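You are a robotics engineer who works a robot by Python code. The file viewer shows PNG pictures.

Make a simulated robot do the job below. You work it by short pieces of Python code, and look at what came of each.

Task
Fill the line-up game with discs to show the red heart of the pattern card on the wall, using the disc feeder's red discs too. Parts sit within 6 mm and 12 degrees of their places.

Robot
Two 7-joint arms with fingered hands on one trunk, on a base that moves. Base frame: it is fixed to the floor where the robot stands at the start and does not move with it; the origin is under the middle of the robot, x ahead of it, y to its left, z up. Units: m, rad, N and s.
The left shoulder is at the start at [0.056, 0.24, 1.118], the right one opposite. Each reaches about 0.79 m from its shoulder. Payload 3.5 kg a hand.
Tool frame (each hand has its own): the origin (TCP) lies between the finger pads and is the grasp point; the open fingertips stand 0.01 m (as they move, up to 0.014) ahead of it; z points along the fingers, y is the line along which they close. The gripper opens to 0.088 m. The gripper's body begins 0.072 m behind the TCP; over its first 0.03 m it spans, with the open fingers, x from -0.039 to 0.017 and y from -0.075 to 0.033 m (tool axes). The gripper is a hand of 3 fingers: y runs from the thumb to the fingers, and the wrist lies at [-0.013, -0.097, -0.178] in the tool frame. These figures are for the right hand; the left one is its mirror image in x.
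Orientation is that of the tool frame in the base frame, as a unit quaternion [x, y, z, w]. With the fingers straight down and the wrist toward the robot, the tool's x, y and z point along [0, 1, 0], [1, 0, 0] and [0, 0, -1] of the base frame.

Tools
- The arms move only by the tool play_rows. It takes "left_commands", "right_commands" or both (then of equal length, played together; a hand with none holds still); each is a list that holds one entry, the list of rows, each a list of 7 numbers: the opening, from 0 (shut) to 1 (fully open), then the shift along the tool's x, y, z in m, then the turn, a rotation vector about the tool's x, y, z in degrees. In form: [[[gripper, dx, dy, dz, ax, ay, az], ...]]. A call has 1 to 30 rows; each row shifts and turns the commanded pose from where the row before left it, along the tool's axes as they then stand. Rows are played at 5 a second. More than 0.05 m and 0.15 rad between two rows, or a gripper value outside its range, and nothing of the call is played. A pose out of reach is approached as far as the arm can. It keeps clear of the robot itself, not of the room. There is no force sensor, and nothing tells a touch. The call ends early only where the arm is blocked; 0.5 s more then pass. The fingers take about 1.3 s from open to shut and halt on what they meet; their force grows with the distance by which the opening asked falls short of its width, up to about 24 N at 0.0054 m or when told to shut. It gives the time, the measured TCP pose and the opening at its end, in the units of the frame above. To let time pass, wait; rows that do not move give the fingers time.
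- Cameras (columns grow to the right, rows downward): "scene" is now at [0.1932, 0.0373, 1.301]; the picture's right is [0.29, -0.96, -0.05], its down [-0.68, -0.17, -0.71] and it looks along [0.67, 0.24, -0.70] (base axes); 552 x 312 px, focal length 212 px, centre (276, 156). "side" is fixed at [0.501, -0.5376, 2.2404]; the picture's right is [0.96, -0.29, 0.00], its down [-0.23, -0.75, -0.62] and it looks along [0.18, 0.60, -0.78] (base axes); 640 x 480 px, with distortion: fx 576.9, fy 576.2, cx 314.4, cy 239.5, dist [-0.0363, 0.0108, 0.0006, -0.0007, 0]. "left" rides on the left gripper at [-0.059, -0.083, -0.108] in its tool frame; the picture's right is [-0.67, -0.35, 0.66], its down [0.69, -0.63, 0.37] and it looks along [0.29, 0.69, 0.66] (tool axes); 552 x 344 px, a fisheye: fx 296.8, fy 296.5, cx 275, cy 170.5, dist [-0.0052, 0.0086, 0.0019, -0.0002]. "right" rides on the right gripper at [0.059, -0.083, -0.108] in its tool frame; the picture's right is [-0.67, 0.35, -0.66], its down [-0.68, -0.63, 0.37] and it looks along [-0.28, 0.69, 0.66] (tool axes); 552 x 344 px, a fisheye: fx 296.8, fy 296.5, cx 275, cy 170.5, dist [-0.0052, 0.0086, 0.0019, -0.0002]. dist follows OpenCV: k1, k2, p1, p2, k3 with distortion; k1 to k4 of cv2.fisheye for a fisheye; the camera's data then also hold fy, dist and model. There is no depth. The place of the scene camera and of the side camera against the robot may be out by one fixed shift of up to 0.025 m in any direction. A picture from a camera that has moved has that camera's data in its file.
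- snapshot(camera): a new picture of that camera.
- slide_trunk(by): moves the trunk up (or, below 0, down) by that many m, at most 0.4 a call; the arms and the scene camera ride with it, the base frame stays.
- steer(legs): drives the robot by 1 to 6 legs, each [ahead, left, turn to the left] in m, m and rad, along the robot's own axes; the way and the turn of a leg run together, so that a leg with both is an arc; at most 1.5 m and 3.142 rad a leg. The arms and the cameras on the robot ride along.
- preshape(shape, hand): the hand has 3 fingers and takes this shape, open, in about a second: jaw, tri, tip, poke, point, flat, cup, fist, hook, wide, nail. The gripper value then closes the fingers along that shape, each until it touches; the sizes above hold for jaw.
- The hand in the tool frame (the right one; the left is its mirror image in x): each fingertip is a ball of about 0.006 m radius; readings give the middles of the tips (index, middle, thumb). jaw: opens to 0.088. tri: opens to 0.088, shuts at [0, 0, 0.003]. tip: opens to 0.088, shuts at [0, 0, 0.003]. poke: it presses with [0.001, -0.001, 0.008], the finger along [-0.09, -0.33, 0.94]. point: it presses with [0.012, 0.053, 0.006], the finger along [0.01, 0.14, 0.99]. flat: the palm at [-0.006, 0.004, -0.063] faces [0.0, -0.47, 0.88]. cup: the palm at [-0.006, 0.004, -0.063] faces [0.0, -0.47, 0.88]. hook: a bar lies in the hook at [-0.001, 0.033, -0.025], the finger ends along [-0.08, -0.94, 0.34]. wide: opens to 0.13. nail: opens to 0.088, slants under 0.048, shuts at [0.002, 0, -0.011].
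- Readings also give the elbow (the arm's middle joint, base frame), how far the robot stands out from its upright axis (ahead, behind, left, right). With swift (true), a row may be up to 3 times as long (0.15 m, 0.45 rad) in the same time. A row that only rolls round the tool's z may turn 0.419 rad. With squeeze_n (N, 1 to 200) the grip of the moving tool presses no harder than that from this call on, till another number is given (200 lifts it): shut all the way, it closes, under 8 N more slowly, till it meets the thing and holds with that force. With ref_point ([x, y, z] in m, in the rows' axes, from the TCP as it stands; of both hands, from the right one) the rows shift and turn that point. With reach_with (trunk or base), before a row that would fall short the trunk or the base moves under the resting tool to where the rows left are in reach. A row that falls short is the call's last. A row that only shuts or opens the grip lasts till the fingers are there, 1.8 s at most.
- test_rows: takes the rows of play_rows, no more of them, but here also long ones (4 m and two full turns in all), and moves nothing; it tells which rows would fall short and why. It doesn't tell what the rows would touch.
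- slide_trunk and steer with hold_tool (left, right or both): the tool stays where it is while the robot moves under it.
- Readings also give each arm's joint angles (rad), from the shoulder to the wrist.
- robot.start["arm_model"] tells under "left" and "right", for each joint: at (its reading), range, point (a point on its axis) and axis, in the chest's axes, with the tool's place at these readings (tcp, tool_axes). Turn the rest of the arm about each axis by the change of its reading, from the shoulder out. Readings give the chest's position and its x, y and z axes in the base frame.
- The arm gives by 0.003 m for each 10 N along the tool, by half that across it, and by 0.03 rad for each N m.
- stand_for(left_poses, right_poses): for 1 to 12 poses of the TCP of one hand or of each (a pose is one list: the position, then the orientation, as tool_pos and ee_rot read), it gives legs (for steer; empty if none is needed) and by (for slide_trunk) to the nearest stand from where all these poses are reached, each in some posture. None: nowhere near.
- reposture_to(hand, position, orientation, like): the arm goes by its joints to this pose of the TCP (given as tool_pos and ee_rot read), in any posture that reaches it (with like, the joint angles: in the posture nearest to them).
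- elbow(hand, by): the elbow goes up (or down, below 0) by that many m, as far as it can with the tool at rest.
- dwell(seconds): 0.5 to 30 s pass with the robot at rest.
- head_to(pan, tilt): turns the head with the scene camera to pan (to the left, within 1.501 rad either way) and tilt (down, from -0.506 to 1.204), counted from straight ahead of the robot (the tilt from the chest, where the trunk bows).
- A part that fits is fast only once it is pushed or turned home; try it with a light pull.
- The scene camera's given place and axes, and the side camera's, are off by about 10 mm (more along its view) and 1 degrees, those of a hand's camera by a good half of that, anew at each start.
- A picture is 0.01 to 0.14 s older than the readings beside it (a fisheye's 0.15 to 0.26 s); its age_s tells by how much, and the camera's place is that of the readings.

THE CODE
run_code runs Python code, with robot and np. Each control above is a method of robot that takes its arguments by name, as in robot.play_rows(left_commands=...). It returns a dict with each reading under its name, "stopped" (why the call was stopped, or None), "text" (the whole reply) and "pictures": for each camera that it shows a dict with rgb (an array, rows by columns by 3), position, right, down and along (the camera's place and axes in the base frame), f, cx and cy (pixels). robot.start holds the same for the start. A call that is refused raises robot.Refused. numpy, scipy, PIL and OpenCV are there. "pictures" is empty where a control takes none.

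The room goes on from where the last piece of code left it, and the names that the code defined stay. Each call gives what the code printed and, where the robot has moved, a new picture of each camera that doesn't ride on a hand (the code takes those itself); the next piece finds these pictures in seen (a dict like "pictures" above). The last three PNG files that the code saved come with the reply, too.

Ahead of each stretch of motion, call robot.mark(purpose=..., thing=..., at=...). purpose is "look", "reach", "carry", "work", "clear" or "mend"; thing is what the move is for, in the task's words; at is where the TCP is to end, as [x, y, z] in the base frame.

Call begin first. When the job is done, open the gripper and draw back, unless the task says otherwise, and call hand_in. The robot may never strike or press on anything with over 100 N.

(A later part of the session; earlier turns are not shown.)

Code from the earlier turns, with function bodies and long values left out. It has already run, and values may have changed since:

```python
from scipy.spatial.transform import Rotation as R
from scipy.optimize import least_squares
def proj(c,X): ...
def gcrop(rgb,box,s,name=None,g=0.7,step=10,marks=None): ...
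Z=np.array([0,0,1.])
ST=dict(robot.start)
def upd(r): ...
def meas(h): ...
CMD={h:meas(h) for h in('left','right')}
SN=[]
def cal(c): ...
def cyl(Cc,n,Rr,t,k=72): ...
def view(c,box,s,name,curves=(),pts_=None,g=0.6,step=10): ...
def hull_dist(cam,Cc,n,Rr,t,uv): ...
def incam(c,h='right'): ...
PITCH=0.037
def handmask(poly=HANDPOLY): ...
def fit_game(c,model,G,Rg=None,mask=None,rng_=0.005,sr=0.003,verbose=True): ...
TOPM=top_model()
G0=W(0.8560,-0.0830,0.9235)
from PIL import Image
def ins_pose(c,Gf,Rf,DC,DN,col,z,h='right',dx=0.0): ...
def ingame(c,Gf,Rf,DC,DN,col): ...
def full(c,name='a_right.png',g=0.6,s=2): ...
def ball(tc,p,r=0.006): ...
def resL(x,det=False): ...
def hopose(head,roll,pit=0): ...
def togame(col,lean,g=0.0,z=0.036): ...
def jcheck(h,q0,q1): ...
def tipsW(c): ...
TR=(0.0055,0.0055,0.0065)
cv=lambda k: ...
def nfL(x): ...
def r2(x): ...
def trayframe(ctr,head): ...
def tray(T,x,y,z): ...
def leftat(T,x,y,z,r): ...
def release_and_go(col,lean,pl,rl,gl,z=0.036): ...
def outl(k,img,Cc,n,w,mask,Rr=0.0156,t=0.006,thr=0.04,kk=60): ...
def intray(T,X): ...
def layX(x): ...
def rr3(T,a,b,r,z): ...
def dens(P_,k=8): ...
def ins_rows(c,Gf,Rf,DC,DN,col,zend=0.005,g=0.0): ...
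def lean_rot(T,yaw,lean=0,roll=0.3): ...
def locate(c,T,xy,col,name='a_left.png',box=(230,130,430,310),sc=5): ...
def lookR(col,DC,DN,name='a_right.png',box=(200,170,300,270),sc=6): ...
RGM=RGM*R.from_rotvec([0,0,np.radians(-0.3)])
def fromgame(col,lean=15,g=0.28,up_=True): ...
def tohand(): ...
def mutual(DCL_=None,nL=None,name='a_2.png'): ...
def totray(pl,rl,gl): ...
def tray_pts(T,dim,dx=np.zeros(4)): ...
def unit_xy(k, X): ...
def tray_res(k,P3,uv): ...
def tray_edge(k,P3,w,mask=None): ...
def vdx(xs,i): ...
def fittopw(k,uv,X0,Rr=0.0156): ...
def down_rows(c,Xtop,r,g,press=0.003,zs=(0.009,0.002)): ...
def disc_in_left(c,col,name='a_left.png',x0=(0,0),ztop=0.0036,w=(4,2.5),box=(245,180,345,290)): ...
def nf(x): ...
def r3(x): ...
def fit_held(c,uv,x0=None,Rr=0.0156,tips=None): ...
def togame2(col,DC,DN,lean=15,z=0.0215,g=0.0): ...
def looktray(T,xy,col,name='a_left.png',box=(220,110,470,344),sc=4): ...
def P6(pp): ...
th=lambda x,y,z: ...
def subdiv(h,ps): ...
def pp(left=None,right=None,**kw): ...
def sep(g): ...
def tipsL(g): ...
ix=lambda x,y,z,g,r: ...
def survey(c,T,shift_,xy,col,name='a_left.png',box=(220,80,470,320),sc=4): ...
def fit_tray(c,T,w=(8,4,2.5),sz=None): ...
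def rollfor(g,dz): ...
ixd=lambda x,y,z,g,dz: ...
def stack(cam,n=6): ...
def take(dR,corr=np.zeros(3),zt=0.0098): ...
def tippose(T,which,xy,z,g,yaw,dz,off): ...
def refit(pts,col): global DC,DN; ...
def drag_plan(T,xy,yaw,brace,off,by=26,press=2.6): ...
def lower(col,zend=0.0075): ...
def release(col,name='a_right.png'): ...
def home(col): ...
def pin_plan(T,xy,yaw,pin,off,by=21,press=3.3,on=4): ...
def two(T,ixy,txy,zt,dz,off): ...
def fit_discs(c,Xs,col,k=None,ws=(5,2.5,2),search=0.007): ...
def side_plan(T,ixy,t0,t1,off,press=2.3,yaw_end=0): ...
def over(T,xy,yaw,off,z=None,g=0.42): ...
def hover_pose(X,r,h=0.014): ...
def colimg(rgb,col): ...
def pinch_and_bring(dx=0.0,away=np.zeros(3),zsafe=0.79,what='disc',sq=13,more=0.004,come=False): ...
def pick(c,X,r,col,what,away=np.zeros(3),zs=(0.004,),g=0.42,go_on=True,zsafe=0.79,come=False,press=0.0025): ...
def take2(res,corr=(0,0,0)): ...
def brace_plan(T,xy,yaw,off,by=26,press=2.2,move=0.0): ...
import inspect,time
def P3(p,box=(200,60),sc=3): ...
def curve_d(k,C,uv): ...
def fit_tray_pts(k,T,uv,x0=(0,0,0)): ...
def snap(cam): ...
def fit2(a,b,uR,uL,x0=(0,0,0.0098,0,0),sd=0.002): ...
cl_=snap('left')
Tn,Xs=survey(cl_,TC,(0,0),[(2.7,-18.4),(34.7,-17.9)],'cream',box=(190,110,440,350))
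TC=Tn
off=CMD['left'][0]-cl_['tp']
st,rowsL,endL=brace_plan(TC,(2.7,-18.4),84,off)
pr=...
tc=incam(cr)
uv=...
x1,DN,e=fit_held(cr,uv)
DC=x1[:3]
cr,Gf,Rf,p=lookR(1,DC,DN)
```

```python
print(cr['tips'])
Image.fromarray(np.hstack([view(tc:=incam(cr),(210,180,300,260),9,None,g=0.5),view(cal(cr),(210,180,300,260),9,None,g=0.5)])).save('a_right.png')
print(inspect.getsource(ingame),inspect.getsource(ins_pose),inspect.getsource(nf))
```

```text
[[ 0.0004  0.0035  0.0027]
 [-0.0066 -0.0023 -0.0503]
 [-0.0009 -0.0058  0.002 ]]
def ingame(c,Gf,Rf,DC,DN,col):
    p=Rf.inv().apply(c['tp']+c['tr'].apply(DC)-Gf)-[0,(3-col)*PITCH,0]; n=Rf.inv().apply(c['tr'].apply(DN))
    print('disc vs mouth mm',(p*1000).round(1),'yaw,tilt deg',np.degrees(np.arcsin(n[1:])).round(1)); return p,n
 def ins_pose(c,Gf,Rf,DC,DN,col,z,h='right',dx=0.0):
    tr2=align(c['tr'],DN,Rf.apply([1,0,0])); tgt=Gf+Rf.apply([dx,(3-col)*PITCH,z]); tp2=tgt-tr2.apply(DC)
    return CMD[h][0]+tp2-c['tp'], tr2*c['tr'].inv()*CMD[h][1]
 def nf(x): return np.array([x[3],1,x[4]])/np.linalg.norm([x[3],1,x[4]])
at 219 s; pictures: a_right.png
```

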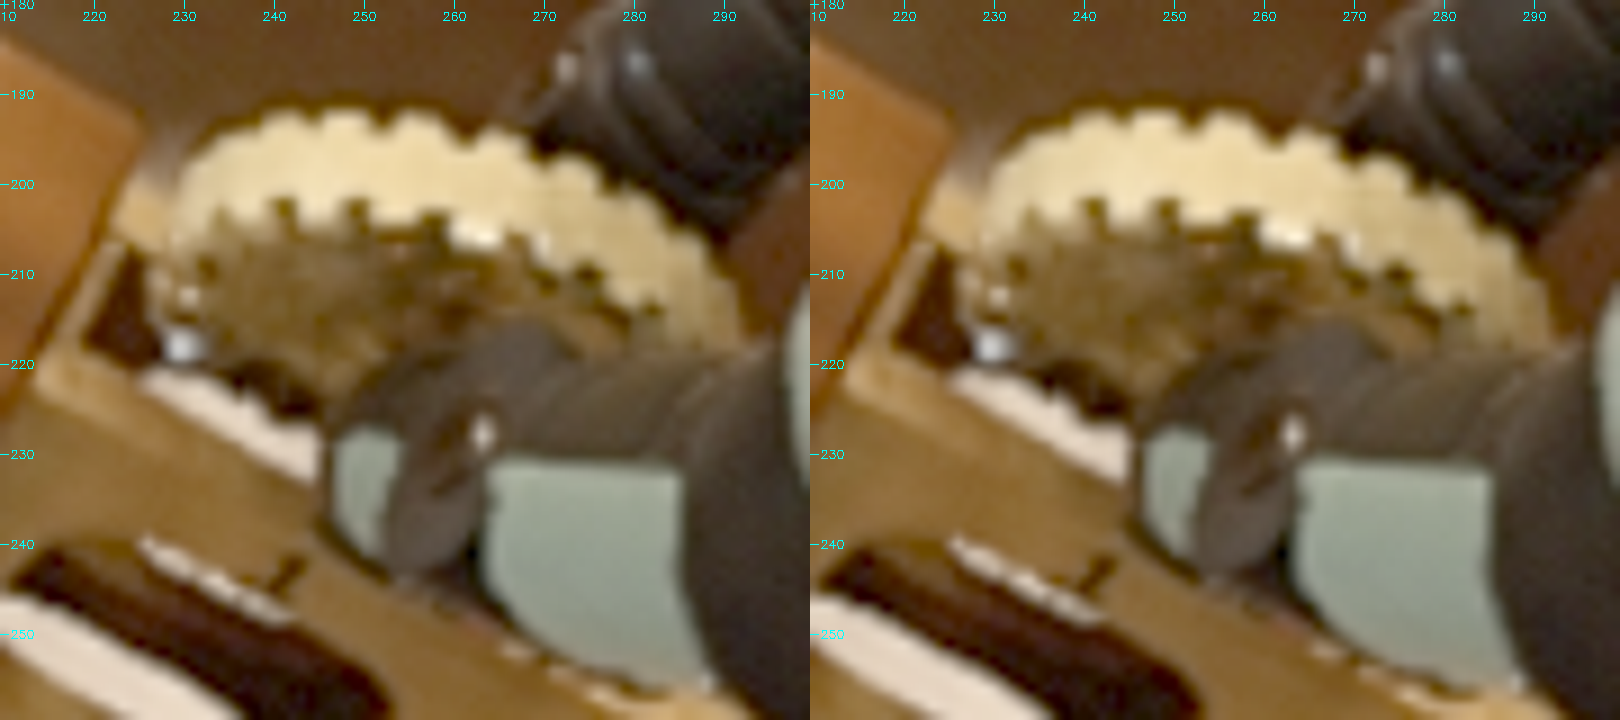

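```python
P9=lambda p:np.array(p,float)/9+np.array([210,180])-0.5
uv=P9([(170,225),(182,180),(225,132),(285,113),(350,109),(425,112),(510,130),(580,158),(650,197),(700,242),(735,300),(148,285),(152,330),(185,365),(250,395),(295,422)])
ue=P9([(215,222),(285,212),(355,213),(435,225),(515,243),(590,275),(650,315)])
tc=incam(cr)
def fitfree(tc,uv,ue,x0):
    def f(x):
        n=nf(x); C=x[:3]; near=proj(tc,cyl(C,n,0.0156,0.0062)[0]); other=proj(tc,cyl(C,n,0.0156,0.0062)[1])
        nr=near if near[:,1].mean()>other[:,1].mean() else other
        nr=np.concatenate([np.linspace(nr[i],nr[i+1],8) for i in range(len(nr)-1)])
        de=np.array([np.linalg.norm(nr-u,axis=1).min() for u in ue])
        return np.r_[hull_dist(tc,C,n,0.0156,0.0062,uv)/0.5,de/1.0]
    return least_squares(f,x0,x_scale=[.001]*3+[.03,.03],loss='soft_l1')
for x0 in([0,-0.001,0.0,0,0],[0,0.002,0.003,0,-0.1]):
    so=fitfree(tc,uv,ue,np.array(x0,float)); x=so.x; print((x[:3]*1000).round(1),nf(x).round(3),so.cost,(so.fun*0.5).round(1)); ingame(cr,Gf,Rf,x[:3],nf(x),1)
for t in(0,2): print('tip',(Rf.inv().apply(tipsW(cr)[t]-Gf)-[0,2*PITCH,0])*1000)
view(tc,(210,180,300,260),9,'a_right.png',curves=list(cyl(x[:3],nf(x),0.0156,0.0062))+[ball(tc,cr['tips'][t],TR[t]) for t in(0,2)],g=0.5)
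```

```text
[3.5 0.5 1.3] [ 0.261  0.964 -0.046] 5.228637106805495 [-0.4 -0.1 -0.1 -0.1 -0.2  0.2  0.2 -0.  -0.2 -0.4  0.4  0.2  1.1  0.8 -0.8 -0.4  0.1  0.1  0.1  0.1  0.3  0.3  0.1]
disc vs mouth mm [-1.9  1.9 15.7] yaw,tilt deg [ 9.3 14.3]
[3.5 0.5 1.3] [ 0.261  0.964 -0.046] 5.228637114446339 [-0.4 -0.1 -0.1 -0.1 -0.2  0.2  0.2 -0.  -0.2 -0.4  0.4  0.2  1.1  0.8 -0.8 -0.4  0.1  0.1  0.1  0.1  0.3  0.3  0.1]
disc vs mouth mm [-1.9  1.9 15.7] yaw,tilt deg [ 9.3 14.3]
tip [ 1.1269 -0.9267 13.9739]
tip [-8.2135 -1.602  12.9883]
at 219 s; pictures: a_right.png
```

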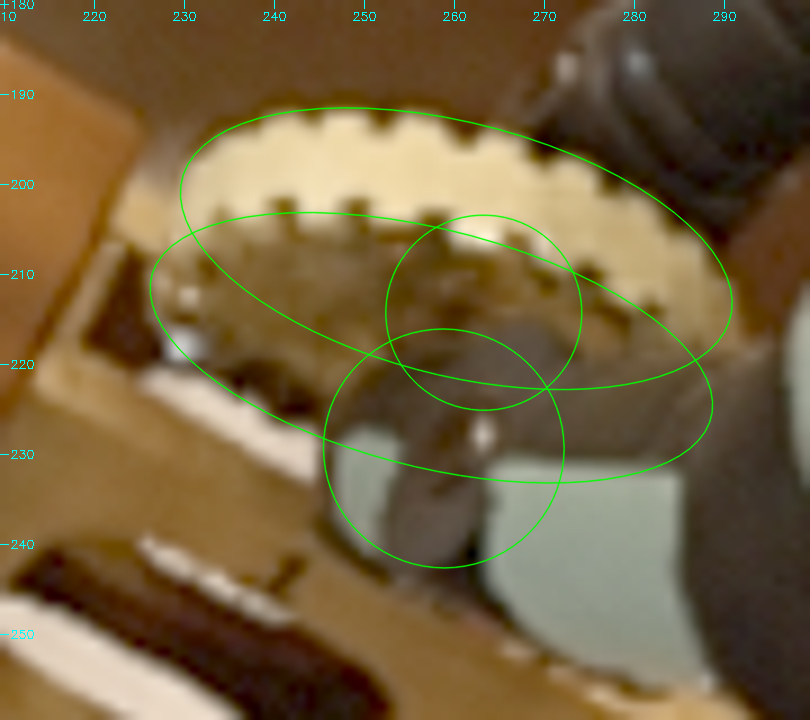

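```python
p0,r0=CMD['right']
robot.mark(purpose='mend',thing='cream disc that met the edge of column 1',at=[float(a) for a in p0+0.003*Z])
pp(right=[(p0+0.003*Z,r0,0.0)])
cr,Gf,Rf,p=lookR(1,x[:3],nf(x),box=(210,180,300,260),sc=9); print(cr['tips'])
```

```text
right n 1 t 219.9 dlz [ 0.8535 -0.0109  0.9395] err mm [ 0.2  0.  -0.1] deg [0.15 0.04 0.11] open 0.0 j [ 1.12  0.83 -1.1   1.3   1.03 -0.85  1.32]
game fit: off mm [-0.4 -0.6 -0.6] rot deg [ 0.08 -0.   -0.06] n 231 rms 0.31
disc vs mouth mm [-1.7  2.3 16.3] yaw,tilt deg [ 9.4 14.3]
[[ 0.0004  0.0035  0.0027]
 [-0.0066 -0.0023 -0.0503]
 [-0.0011 -0.0051  0.0016]]
at 220 s; pictures: scene, side, a_right.png
```

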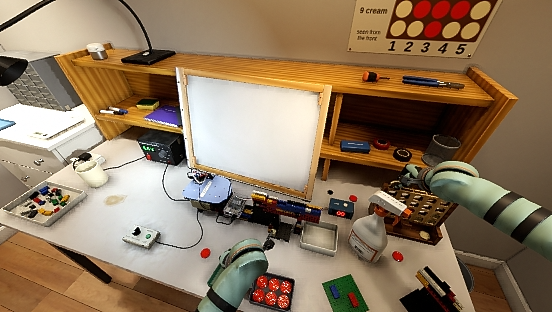

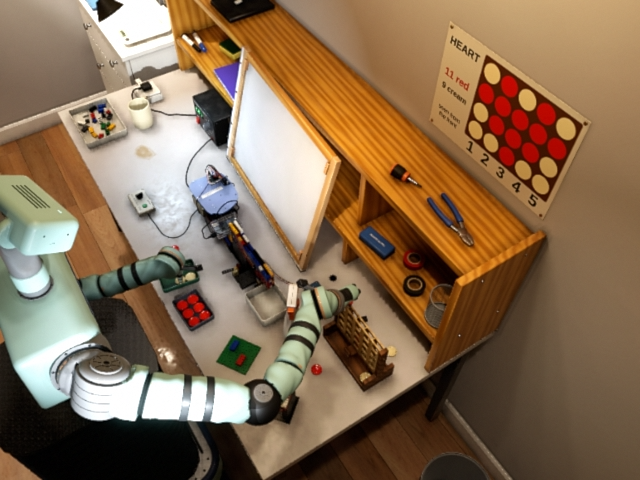

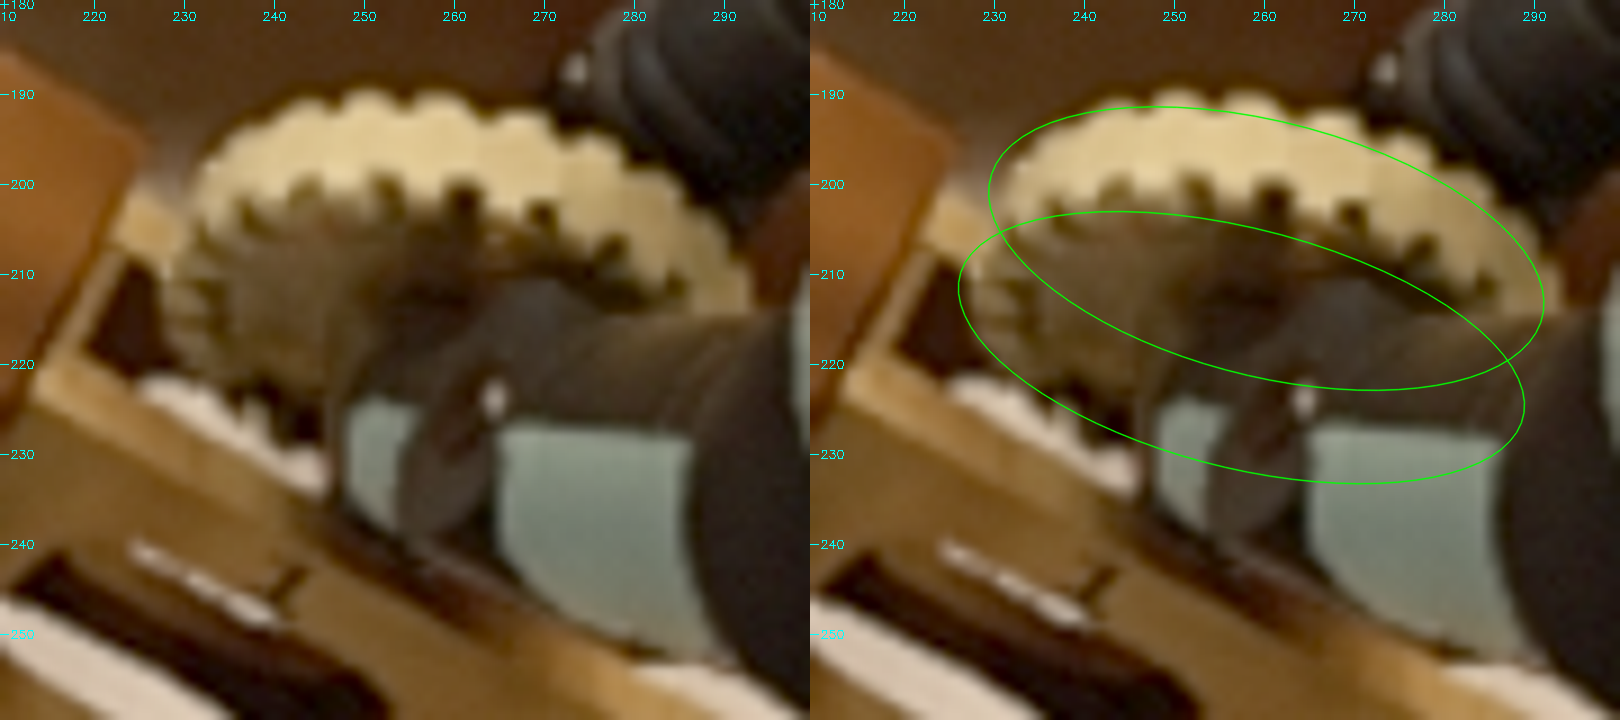

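```python
uv=P9([(190,205),(205,165),(245,127),(305,100),(370,89),(440,91),(520,109),(595,134),(665,172),(715,212),(750,280),(160,290),(165,335),(195,380),(235,410),(300,447)])
ue=P9([(240,205),(310,190),(385,190),(465,200),(540,218),(612,252),(672,290)])
tc=incam(cr); so=fitfree(tc,uv,ue,x); x=so.x; print((x[:3]*1000).round(1),nf(x).round(3),so.cost,(so.fun*0.5).round(1)); ingame(cr,Gf,Rf,x[:3],nf(x),1)
for t in(0,2): print('tip',(Rf.inv().apply(tipsW(cr)[t]-Gf)-[0,2*PITCH,0])*1000)
def slotcurve(Gf,Rf,col,w=0.0045,l=0.017,z=0): return dens(np.array([Gf+Rf.apply([a*w,(3-col)*PITCH+b*l,z]) for a,b in[(-1,-1),(1,-1),(1,1),(-1,1),(-1,-1)]]))
Tm=lambda P:cr['tr'].inv().apply(P-cr['tp'])
view(tc,(210,180,300,260),9,'a_right.png',curves=list(cyl(x[:3],nf(x),0.0156,0.0062))+[Tm(slotcurve(Gf,Rf,1))],g=0.5)
```

```text
[ 3.3 -0.3 -0.5] [0.217 0.975 0.051] 2.4310069960584233 [-0.3 -0.3 -0.3 -0.   0.2  0.2 -0.2 -0.1 -0.1  0.2  0.   0.3  0.6  0.4 -0.2 -0.5  0.2  0.1  0.   0.1  0.1  0.1  0. ]
disc vs mouth mm [-2.9  1.8 17.9] yaw,tilt deg [8.3 8.4]
tip [ 1.3128 -0.5264 14.5604]
tip [-7.4081 -1.5546 14.0057]
at 220 s; pictures: a_right.png
```

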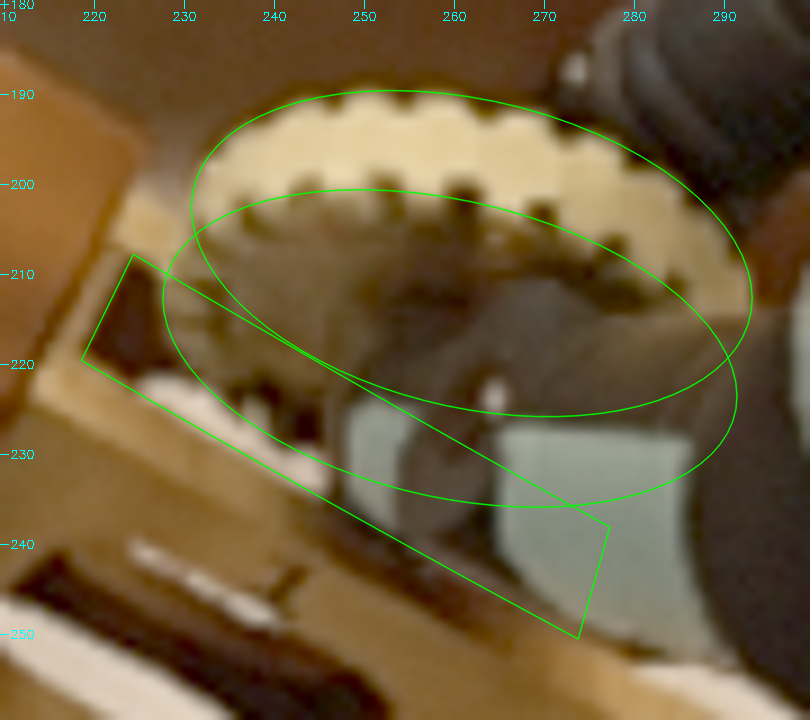

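```python
DC=x[:3].copy(); DN=nf(x)
p1,r1=ins_pose(cr,Gf,Rf,DC,DN,1,0.0180)
pp(right=[(p1,r1,0.0)])
cr,Gf,Rf,p=lookR(1,DC,DN,name=None); print(cr['tips'])
def showR(col,box=(210,180,300,260),sc=9,g=0.5):
    tc=incam(cr); Tm=lambda P:cr['tr'].inv().apply(P-cr['tp'])
    Image.fromarray(np.hstack([view(tc,box,sc,None,g=g),view(tc,box,sc,None,curves=list(cyl(DC,DN,0.0156,0.0062))+[Tm(slotcurve(Gf,Rf,col))],g=g)])).save('a_right.png')
    print('tips in game',[((Rf.inv().apply(tipsW(cr)[t]-Gf)-[0,(3-col)*PITCH,0])*1000).round(1).tolist() for t in(0,2)])
showR(1)
```

```text
right n 2 t 220.7 dlz [ 0.8552 -0.0117  0.9397] err mm [-0.3  0.9 -0. ] deg [-0.21  0.06  0.05] open 0.0 j [ 1.19  0.77 -1.11  1.21  1.18 -1.06  1.43]
game fit: off mm [-3.7 -3.  -3.1] rot deg [-0.01  0.   -0.01] n 109 rms 0.68
disc vs mouth mm [ 2.9  3.4 20.6] yaw,tilt deg [-0.1  0.4]
[[ 0.0004  0.0035  0.0027]
 [-0.0066 -0.0023 -0.0503]
 [ 0.0012 -0.0044  0.0016]]
tips in game [[6.2, 0.5, 16.8], [-1.4, 2.8, 18.0]]
at 221 s; pictures: scene, side, a_right.png
```

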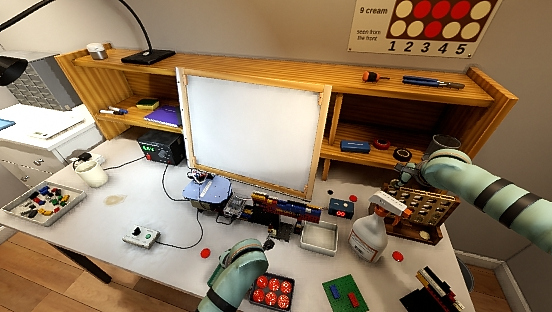

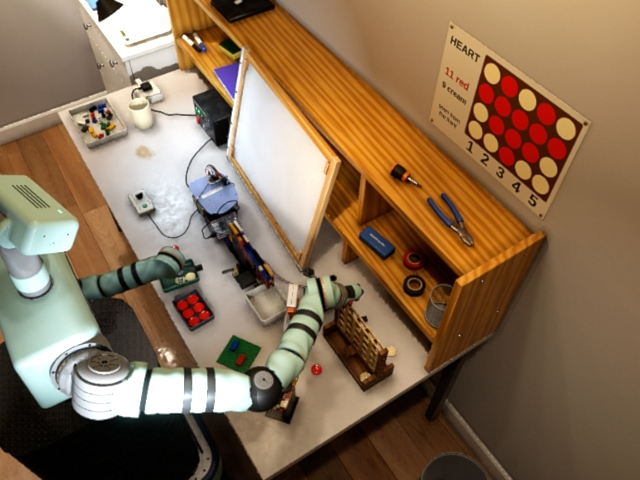

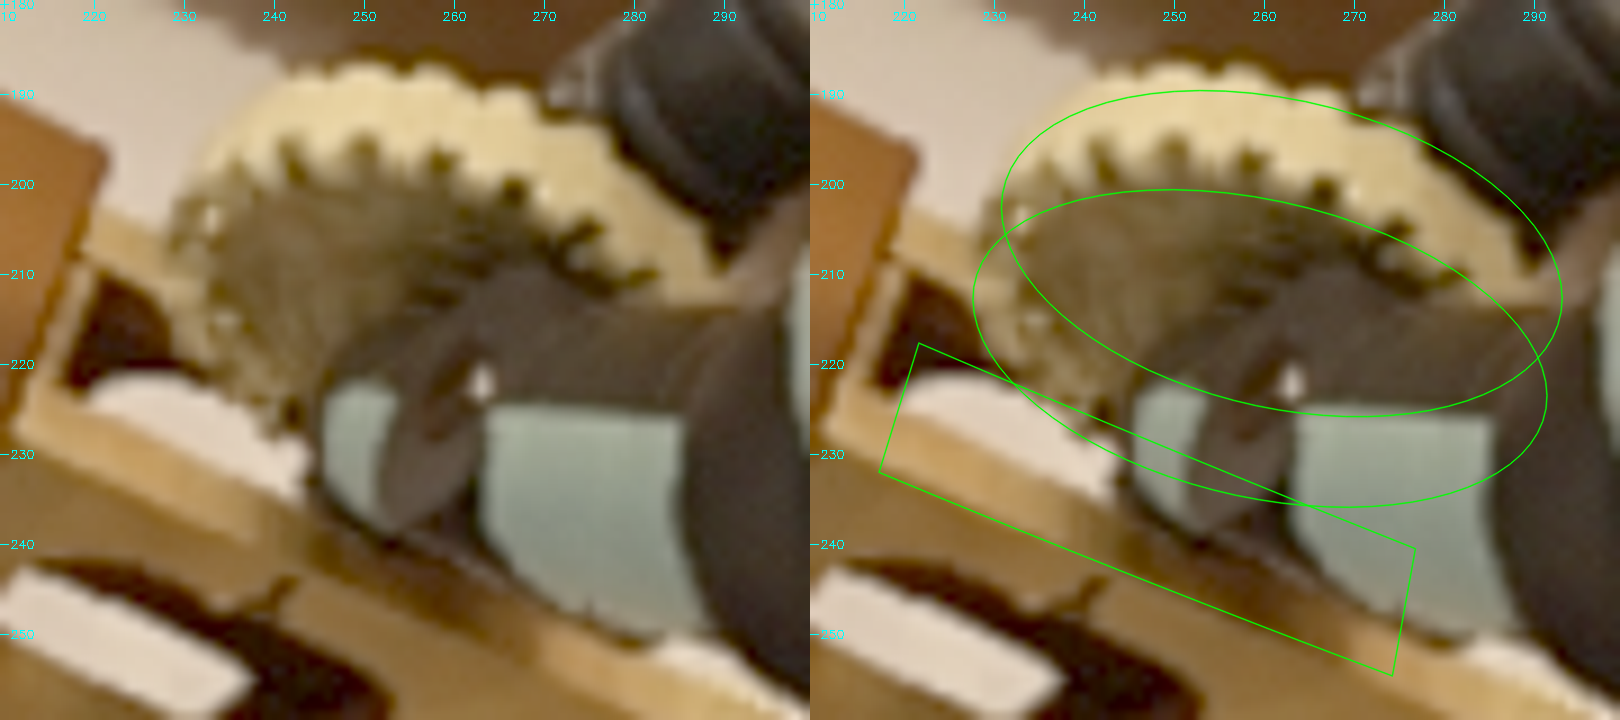

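```python
cr=snap('right')
for d in([0,0,0],[0.001,0.001,0],[0,0,-0.001],[0.002,0.001,0.0]):
    Gf,Rf,cc=fit_game(cr,TOPM,G0+np.array(d),mask=handmask())
full(cr['rgb'],'a_2.png') if False else Image.fromarray(cr['rgb']).resize((1104,688),Image.BICUBIC).save('a_2.png')
```

```text
game fit: off mm [-3.7 -3.  -3. ] rot deg [-0.01  0.   -0.  ] n 109 rms 0.69
game fit: off mm [-5.3 -3.6 -2.9] rot deg [ 0.02  0.   -0.21] n 102 rms 0.69
game fit: off mm [-4.  -2.9 -1.8] rot deg [ 0.01  0.   -0.05] n 99 rms 0.67
game fit: off mm [-3.8 -7.3 -6.9] rot deg [-0.    0.    0.01] n 106 rms 0.71
at 221 s; pictures: a_2.png
```

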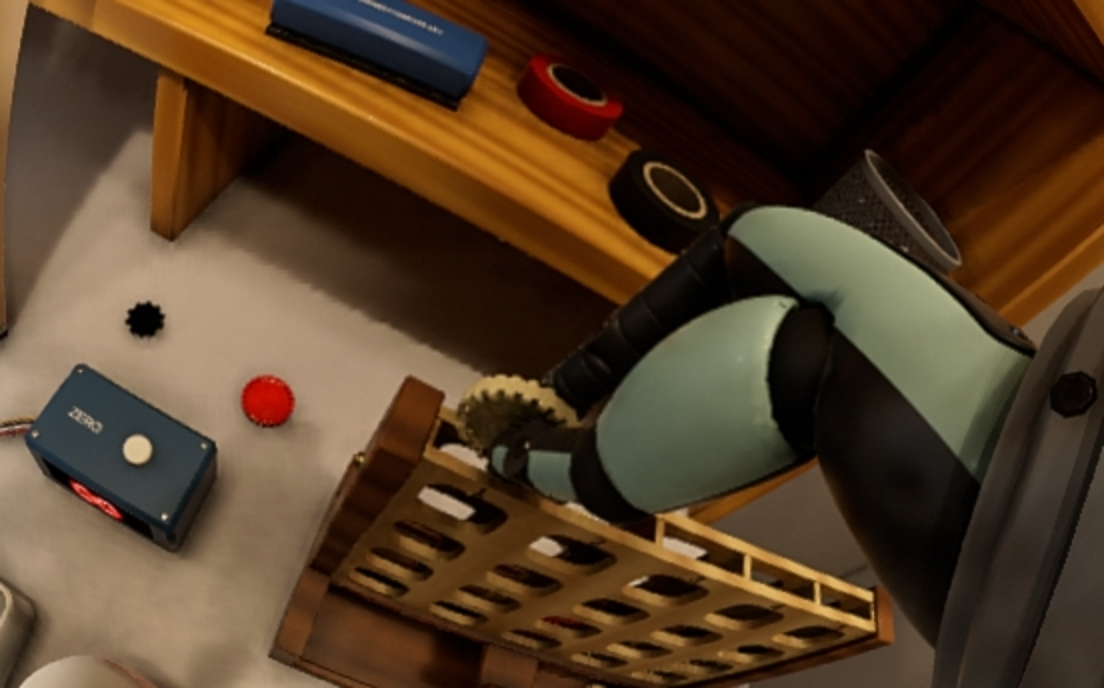

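```python
cc=cal(cr); X=G0+RGM.apply(TOPM[0]); uv=proj(cc,X)
gcrop(cr['rgb'],(180,170,460,344),5,'a_2.png',g=0.6,marks=uv)
print(meas('right')[0],cr['tp'],ST['chest'] if 'chest' in ST else [k for k in ST])
```

```text
[0.8284 0.2129 0.9397] [0.8284 0.2129 0.9397] ['stopped', 'text', 'clock', 'left_tool_pos', 'left_ee_rot', 'left_opening', 'left_shape', 'left_fingertips', 'left_joint angles', 'left_elbow', 'right_tool_pos', 'right_ee_rot', 'right_opening', 'right_shape', 'right_fingertips', 'right_joint angles', 'right_elbow', 'trunk travel left (down, up)', 'robot x, y, heading', 'stands out', 'chest position', 'chest axes', 'head pan, tilt', 'pictures', 'arm_model', "left joints allow a turn about the tool's z of", 'taken', 'left hand out of reach, approached as far as the arm can', "right joints allow a turn about the tool's z of"]
at 221 s; pictures: a_2.png
```

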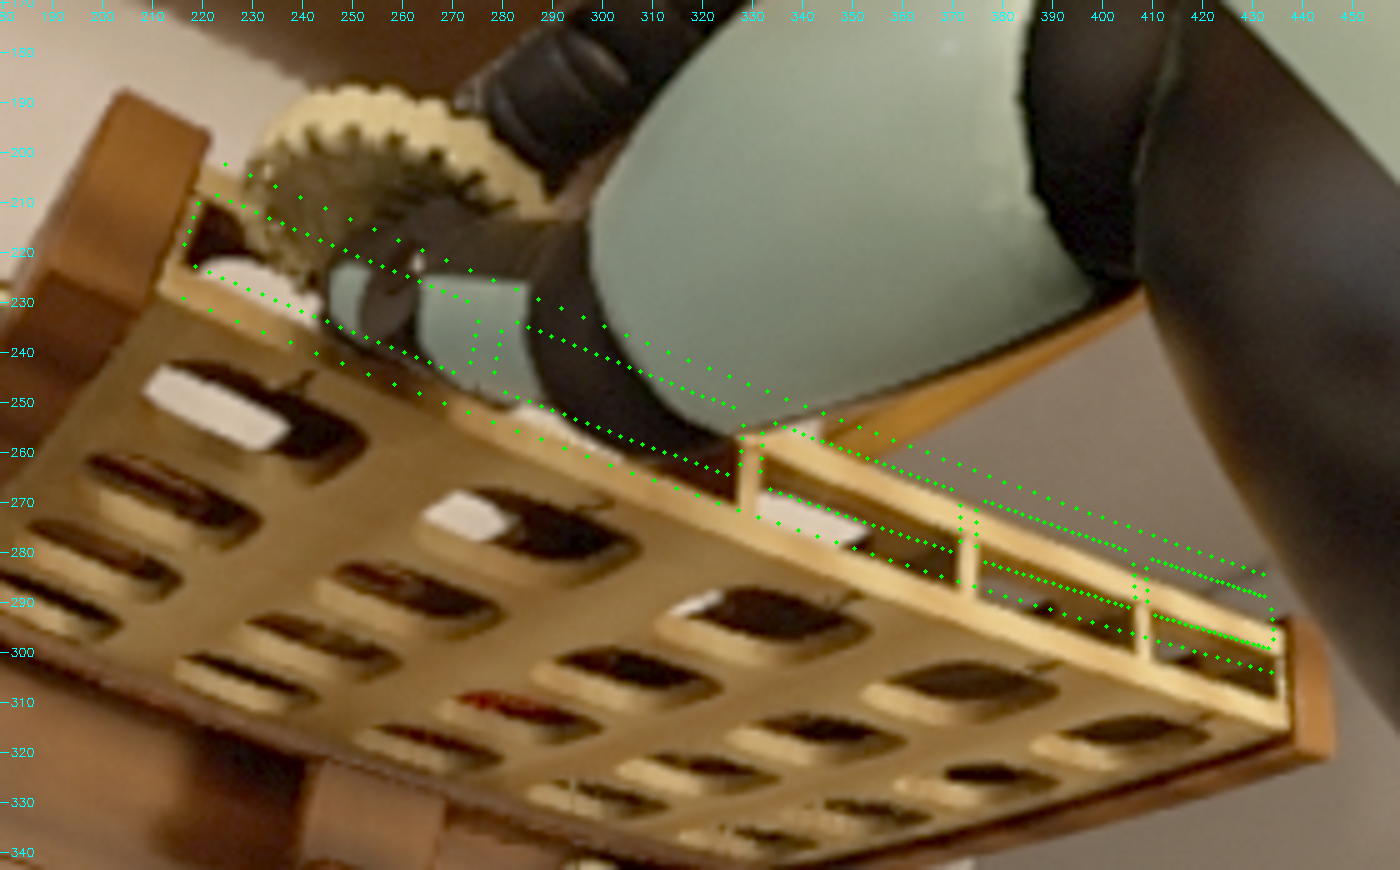

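```python
best=None
for yw in(-2,-3,-4):
    Rg=RGM*R.from_rotvec([0,0,np.radians(yw)]); Gg=G0+RGM.apply([0,2*PITCH,0])-Rg.apply([0,2*PITCH,0])
    Gf,Rf,cc=fit_game(cr,TOPM,Gg,Rg=Rg,mask=handmask(),sr=0.05)
    print((RGM.inv().apply(Gf-G0)*1000).round(1),np.degrees((RGM.inv()*Rf).as_rotvec()).round(2))
old=[c for c in SN if c['cam']=='side']; print([c['id'] for c in old][-5:],len(SN))
s=snap('side')
Image.fromarray(np.hstack([gcrop(old[-1]['rgb'],(310,270,420,400),7,None),gcrop(s['rgb'],(310,270,420,400),7,None)])).save('a_2.png')
```

```text
game fit: off mm [-2.2 -0.7 -0.5] rot deg [ 0.07  2.26 -0.59] n 214 rms 0.34
[-4.8 -0.6 -0.5] [ 0.11  2.26 -2.59]
game fit: off mm [-0.8 -0.8 -0.6] rot deg [0.01 2.12 0.37] n 213 rms 0.34
[-4.7 -0.6 -0.6] [ 0.07  2.12 -2.63]
game fit: off mm [ 0.5 -0.8 -0.6] rot deg [-0.05  2.07  1.34] n 214 rms 0.34
[-4.7 -0.6 -0.6] [ 0.03  2.07 -2.66]
[31, 48, 52, 77, 84] 147
at 221 s; pictures: a_2.png
```

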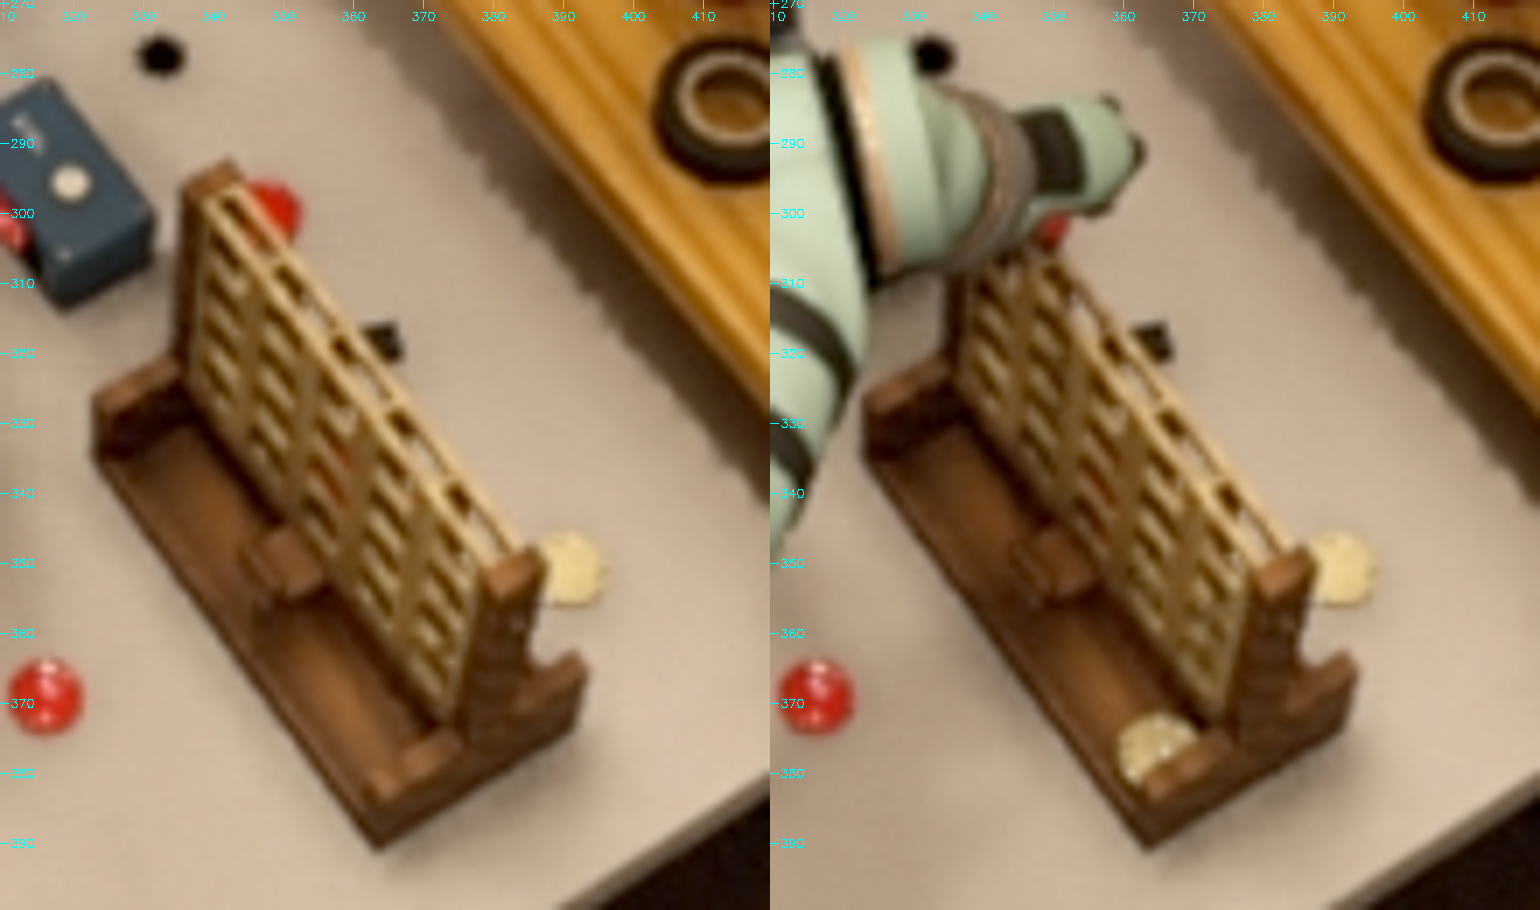

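```python
print({k:v for k,v in cr.items() if k not in('rgb',) and np.isscalar(v)},ST['clock'],ST.get('taken'))
r=robot.dwell(seconds=0.5); upd(r)
cr,Gf,Rf,p=lookR(1,DC,DN,name=None); print(cr['tips'],cr['tp'],cr.get('age_s')); showR(1)
```

```text
{'f': 296.8, 'cx': 275.0, 'cy': 170.5, 'fy': 296.5, 'model': 'fisheye', 'age_s': 0.253, 'cam': 'right', 'id': 146} 220.7 
game fit: off mm [-1.  -0.4 -0.7] rot deg [-0.01 -0.    0.06] n 207 rms 0.37
disc vs mouth mm [ 0.1  0.2 18.5] yaw,tilt deg [-0.2  0.4]
[[ 0.0004  0.0035  0.0027]
 [-0.0066 -0.0023 -0.0503]
 [ 0.0012 -0.0044  0.0016]] [0.8284 0.2124 0.94  ] 0.232
tips in game [[3.4, -2.6, 14.7], [-4.2, -0.3, 15.9]]
at 221 s; pictures: scene, side, a_right.png
```

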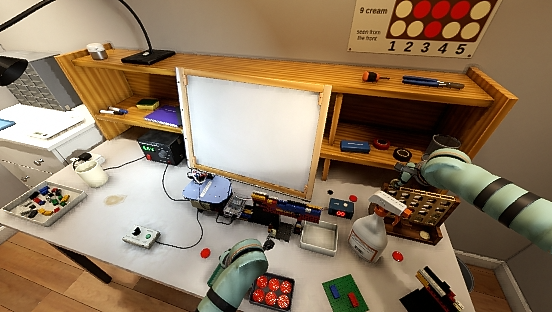

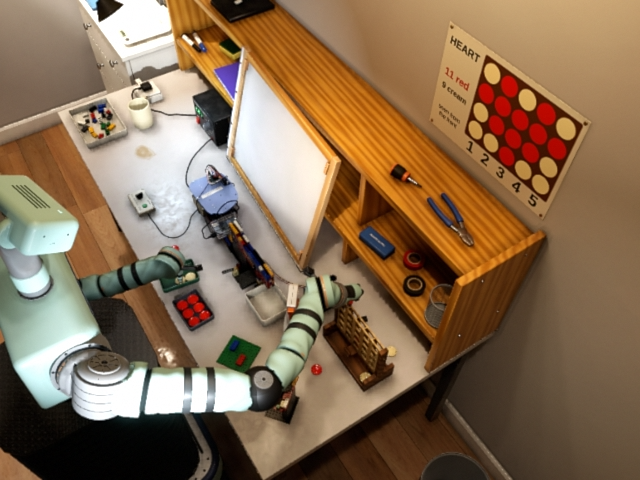

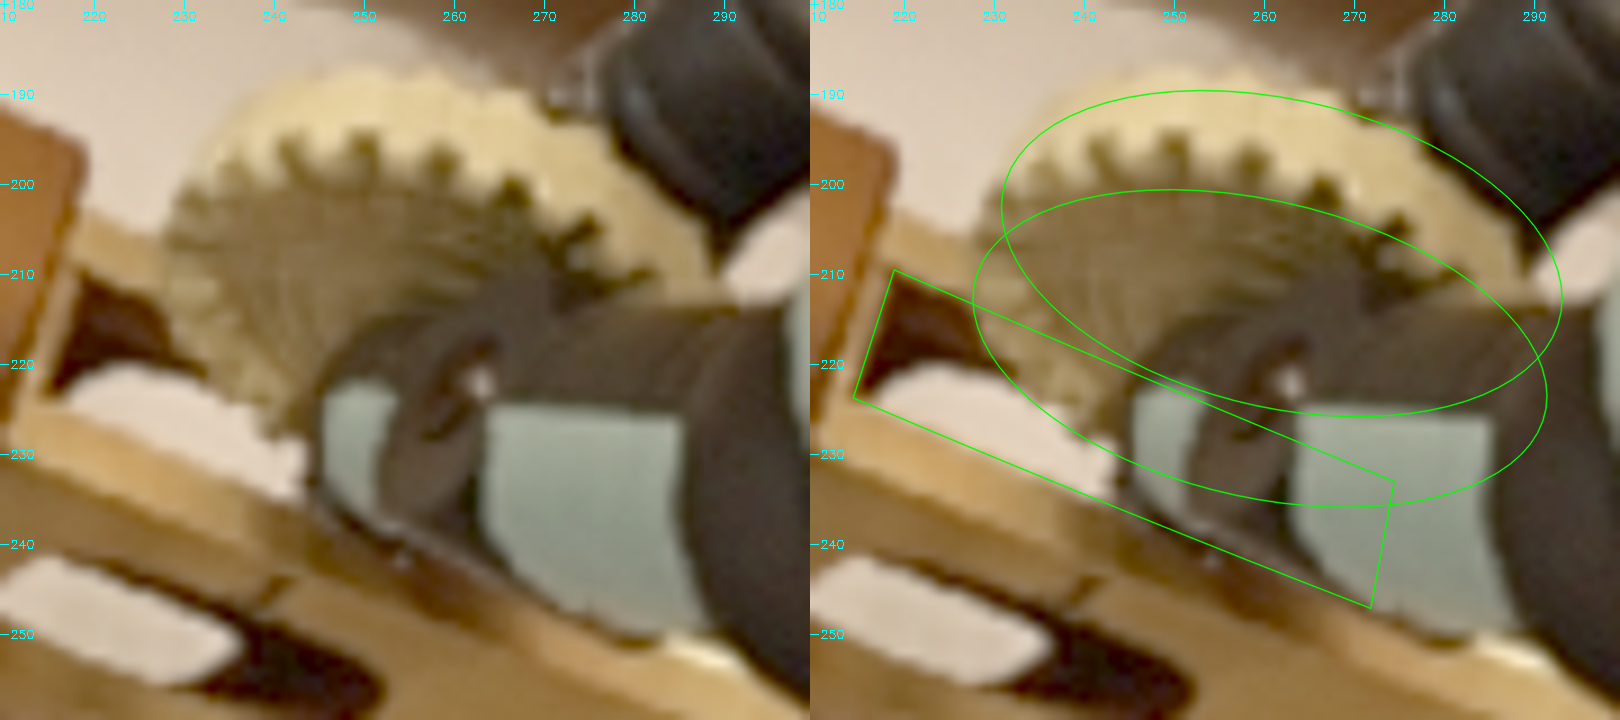

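```python
uv=P9([(185,185),(215,135),(260,92),(310,72),(365,64),(440,67),(510,88),(580,122),(163,250),(165,300),(190,360),(230,402),(275,437)])
ue=P9([(225,172),(290,145),(365,138),(445,152),(515,184),(583,226),(640,272)])
tc=incam(cr); so=fitfree(tc,uv,ue,x); x=so.x; print((x[:3]*1000).round(1),nf(x).round(3),so.cost,(so.fun*0.5).round(1)); ingame(cr,Gf,Rf,x[:3],nf(x),1)
DC=x[:3].copy(); DN=nf(x); showR(1)
```

```text
[0.9 6.3 8.6] [0.065 0.991 0.12 ] 0.9108554904834767 [ 0.2 -0.2 -0.1 -0.1 -0.   0.2  0.  -0.  -0.1 -0.   0.3 -0.1 -0.1  0.3  0.   0.2  0.1  0.2  0.2  0.1]
disc vs mouth mm [ 6.6 -1.4  9.1] yaw,tilt deg [-7.7 -5.5]
tips in game [[3.4, -2.6, 14.7], [-4.2, -0.3, 15.9]]
at 221 s; pictures: a_right.png
```

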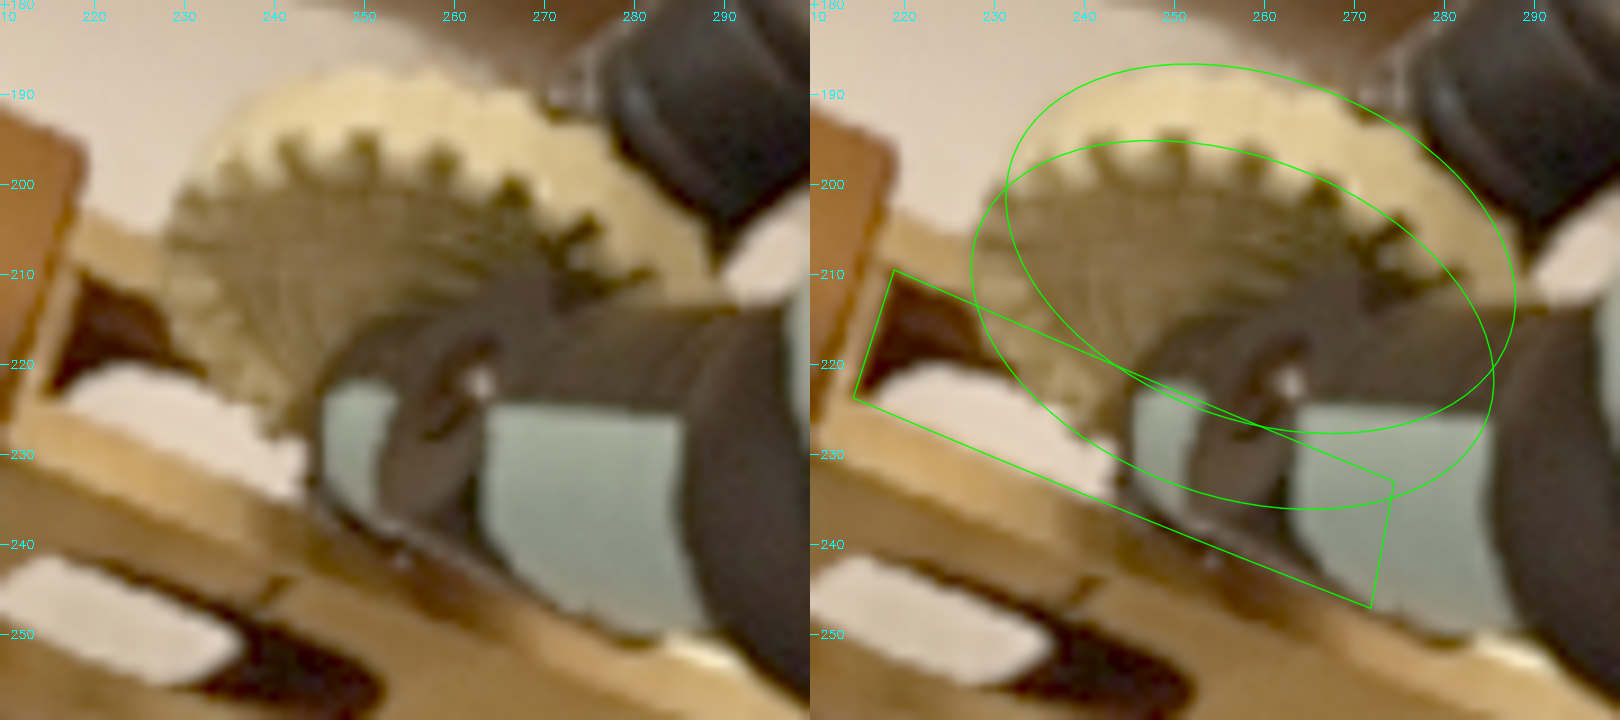

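```python
def fitfree(tc,uv,ue,x0,tips=None,st=0.0005):
    def f(x):
        n=nf(x); C=x[:3]; near=proj(tc,cyl(C,n,0.0156,0.0062)[0]); other=proj(tc,cyl(C,n,0.0156,0.0062)[1])
        nr=near if near[:,1].mean()>other[:,1].mean() else other
        nr=np.concatenate([np.linspace(nr[i],nr[i+1],8) for i in range(len(nr)-1)])
        de=np.array([np.linalg.norm(nr-u,axis=1).min() for u in ue])
        ex=[] if tips is None else [(C-(tips[0]+tips[2])/2-[0,0.0003,0])@n/st]
        return np.r_[hull_dist(tc,C,n,0.0156,0.0062,uv)/0.5,de/1.0,ex]
    return least_squares(f,x0,x_scale=[.001]*3+[.03,.03])
so=fitfree(tc,uv,ue,np.array([0.003,0,0,0.1,0.05]),tips=cr['tips'],st=0.0003); x=so.x; print((x[:3]*1000).round(1),nf(x).round(3),so.cost,(so.fun*0.5).round(1)); ingame(cr,Gf,Rf,x[:3],nf(x),1)
DC=x[:3].copy(); DN=nf(x); showR(1)
```

```text
[ 3.5 -0.1  0.2] [0.042 0.998 0.051] 3.6756450521512836 [ 0.3  0.1 -0.2 -0.3 -0.2  0.1 -0.2 -0.5 -0.2  0.   0.4 -0.1 -0.5  0.2  0.2  0.5  0.6  0.3  0.2  0.1  0.1]
disc vs mouth mm [ 0.4  0.5 17.9] yaw,tilt deg [-10.  -2.]
tips in game [[3.4, -2.6, 14.7], [-4.2, -0.3, 15.9]]
at 221 s; pictures: a_right.png
```

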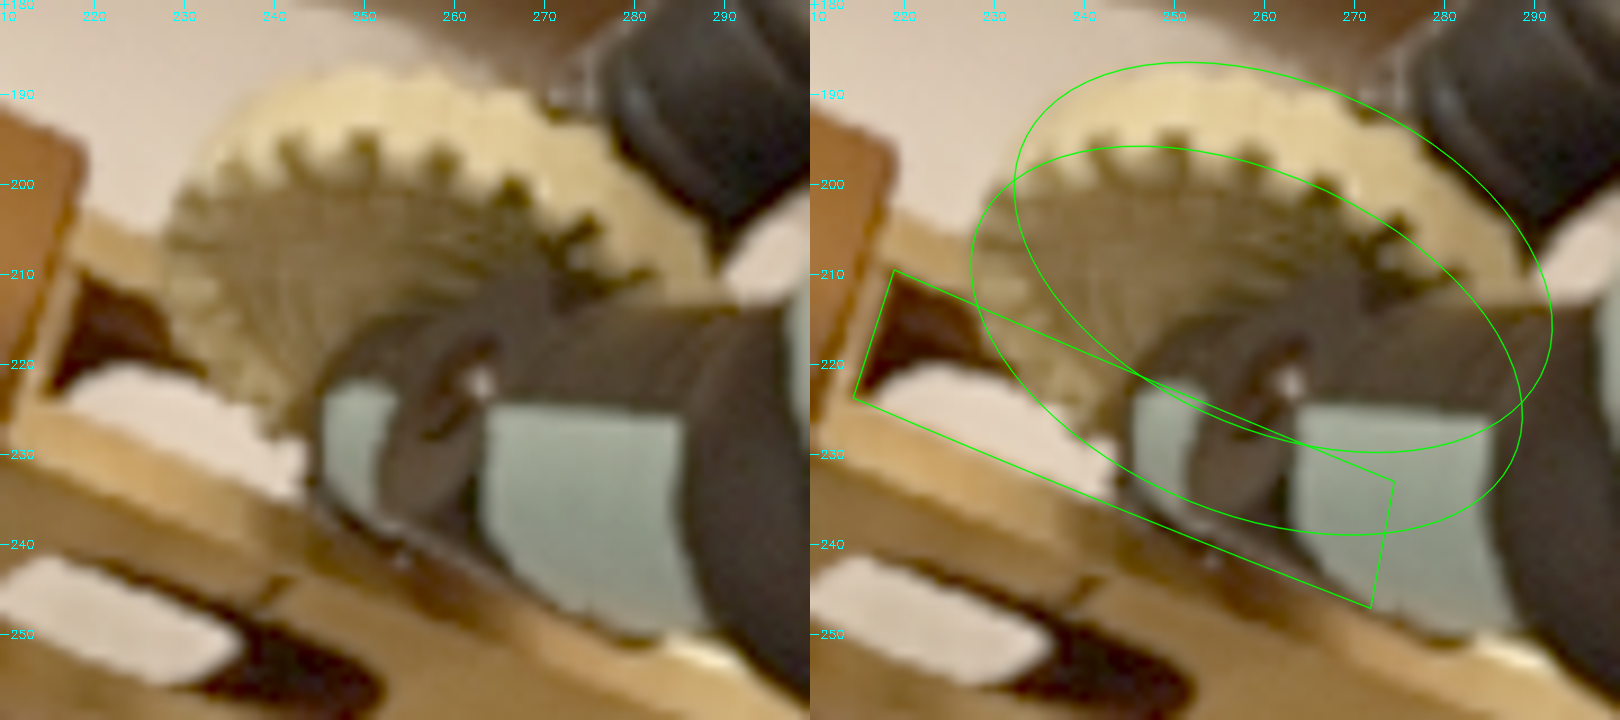

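```python
def aimR(col,z=0.0178,left=None,still=2):
    global cr,Gf,Rf
    p1,r1=ins_pose(cr,Gf,Rf,DC,DN,col,z)
    pp(left=left,right=[(p1,r1,0.0)]*(1+still))
    cr,Gf,Rf,p=lookR(col,DC,DN,name=None); showR(col); return p
p=aimR(1); print(cr['tips'])
```

```text
right n 4 t 222.0 dlz [ 0.8557 -0.0127  0.9389] err mm [-0.   0.6 -0.8] deg [-0.2   0.03 -0.05] open 0.0 j [ 1.17  0.79 -1.09  1.19  1.25 -0.92  1.13]
game fit: off mm [-0.5  0.5 -2. ] rot deg [-0.02 -0.01  0.29] n 241 rms 0.35
disc vs mouth mm [ 0.3 -0.8 18.1] yaw,tilt deg [-0.1 -0.1]
tips in game [[3.9, -3.4, 15.0], [-4.0, -2.4, 16.0]]
[[ 0.0004  0.0035  0.0027]
 [-0.0066 -0.0023 -0.0503]
 [ 0.0012 -0.0044  0.0016]]
at 222 s; pictures: scene, side, a_right.png
```

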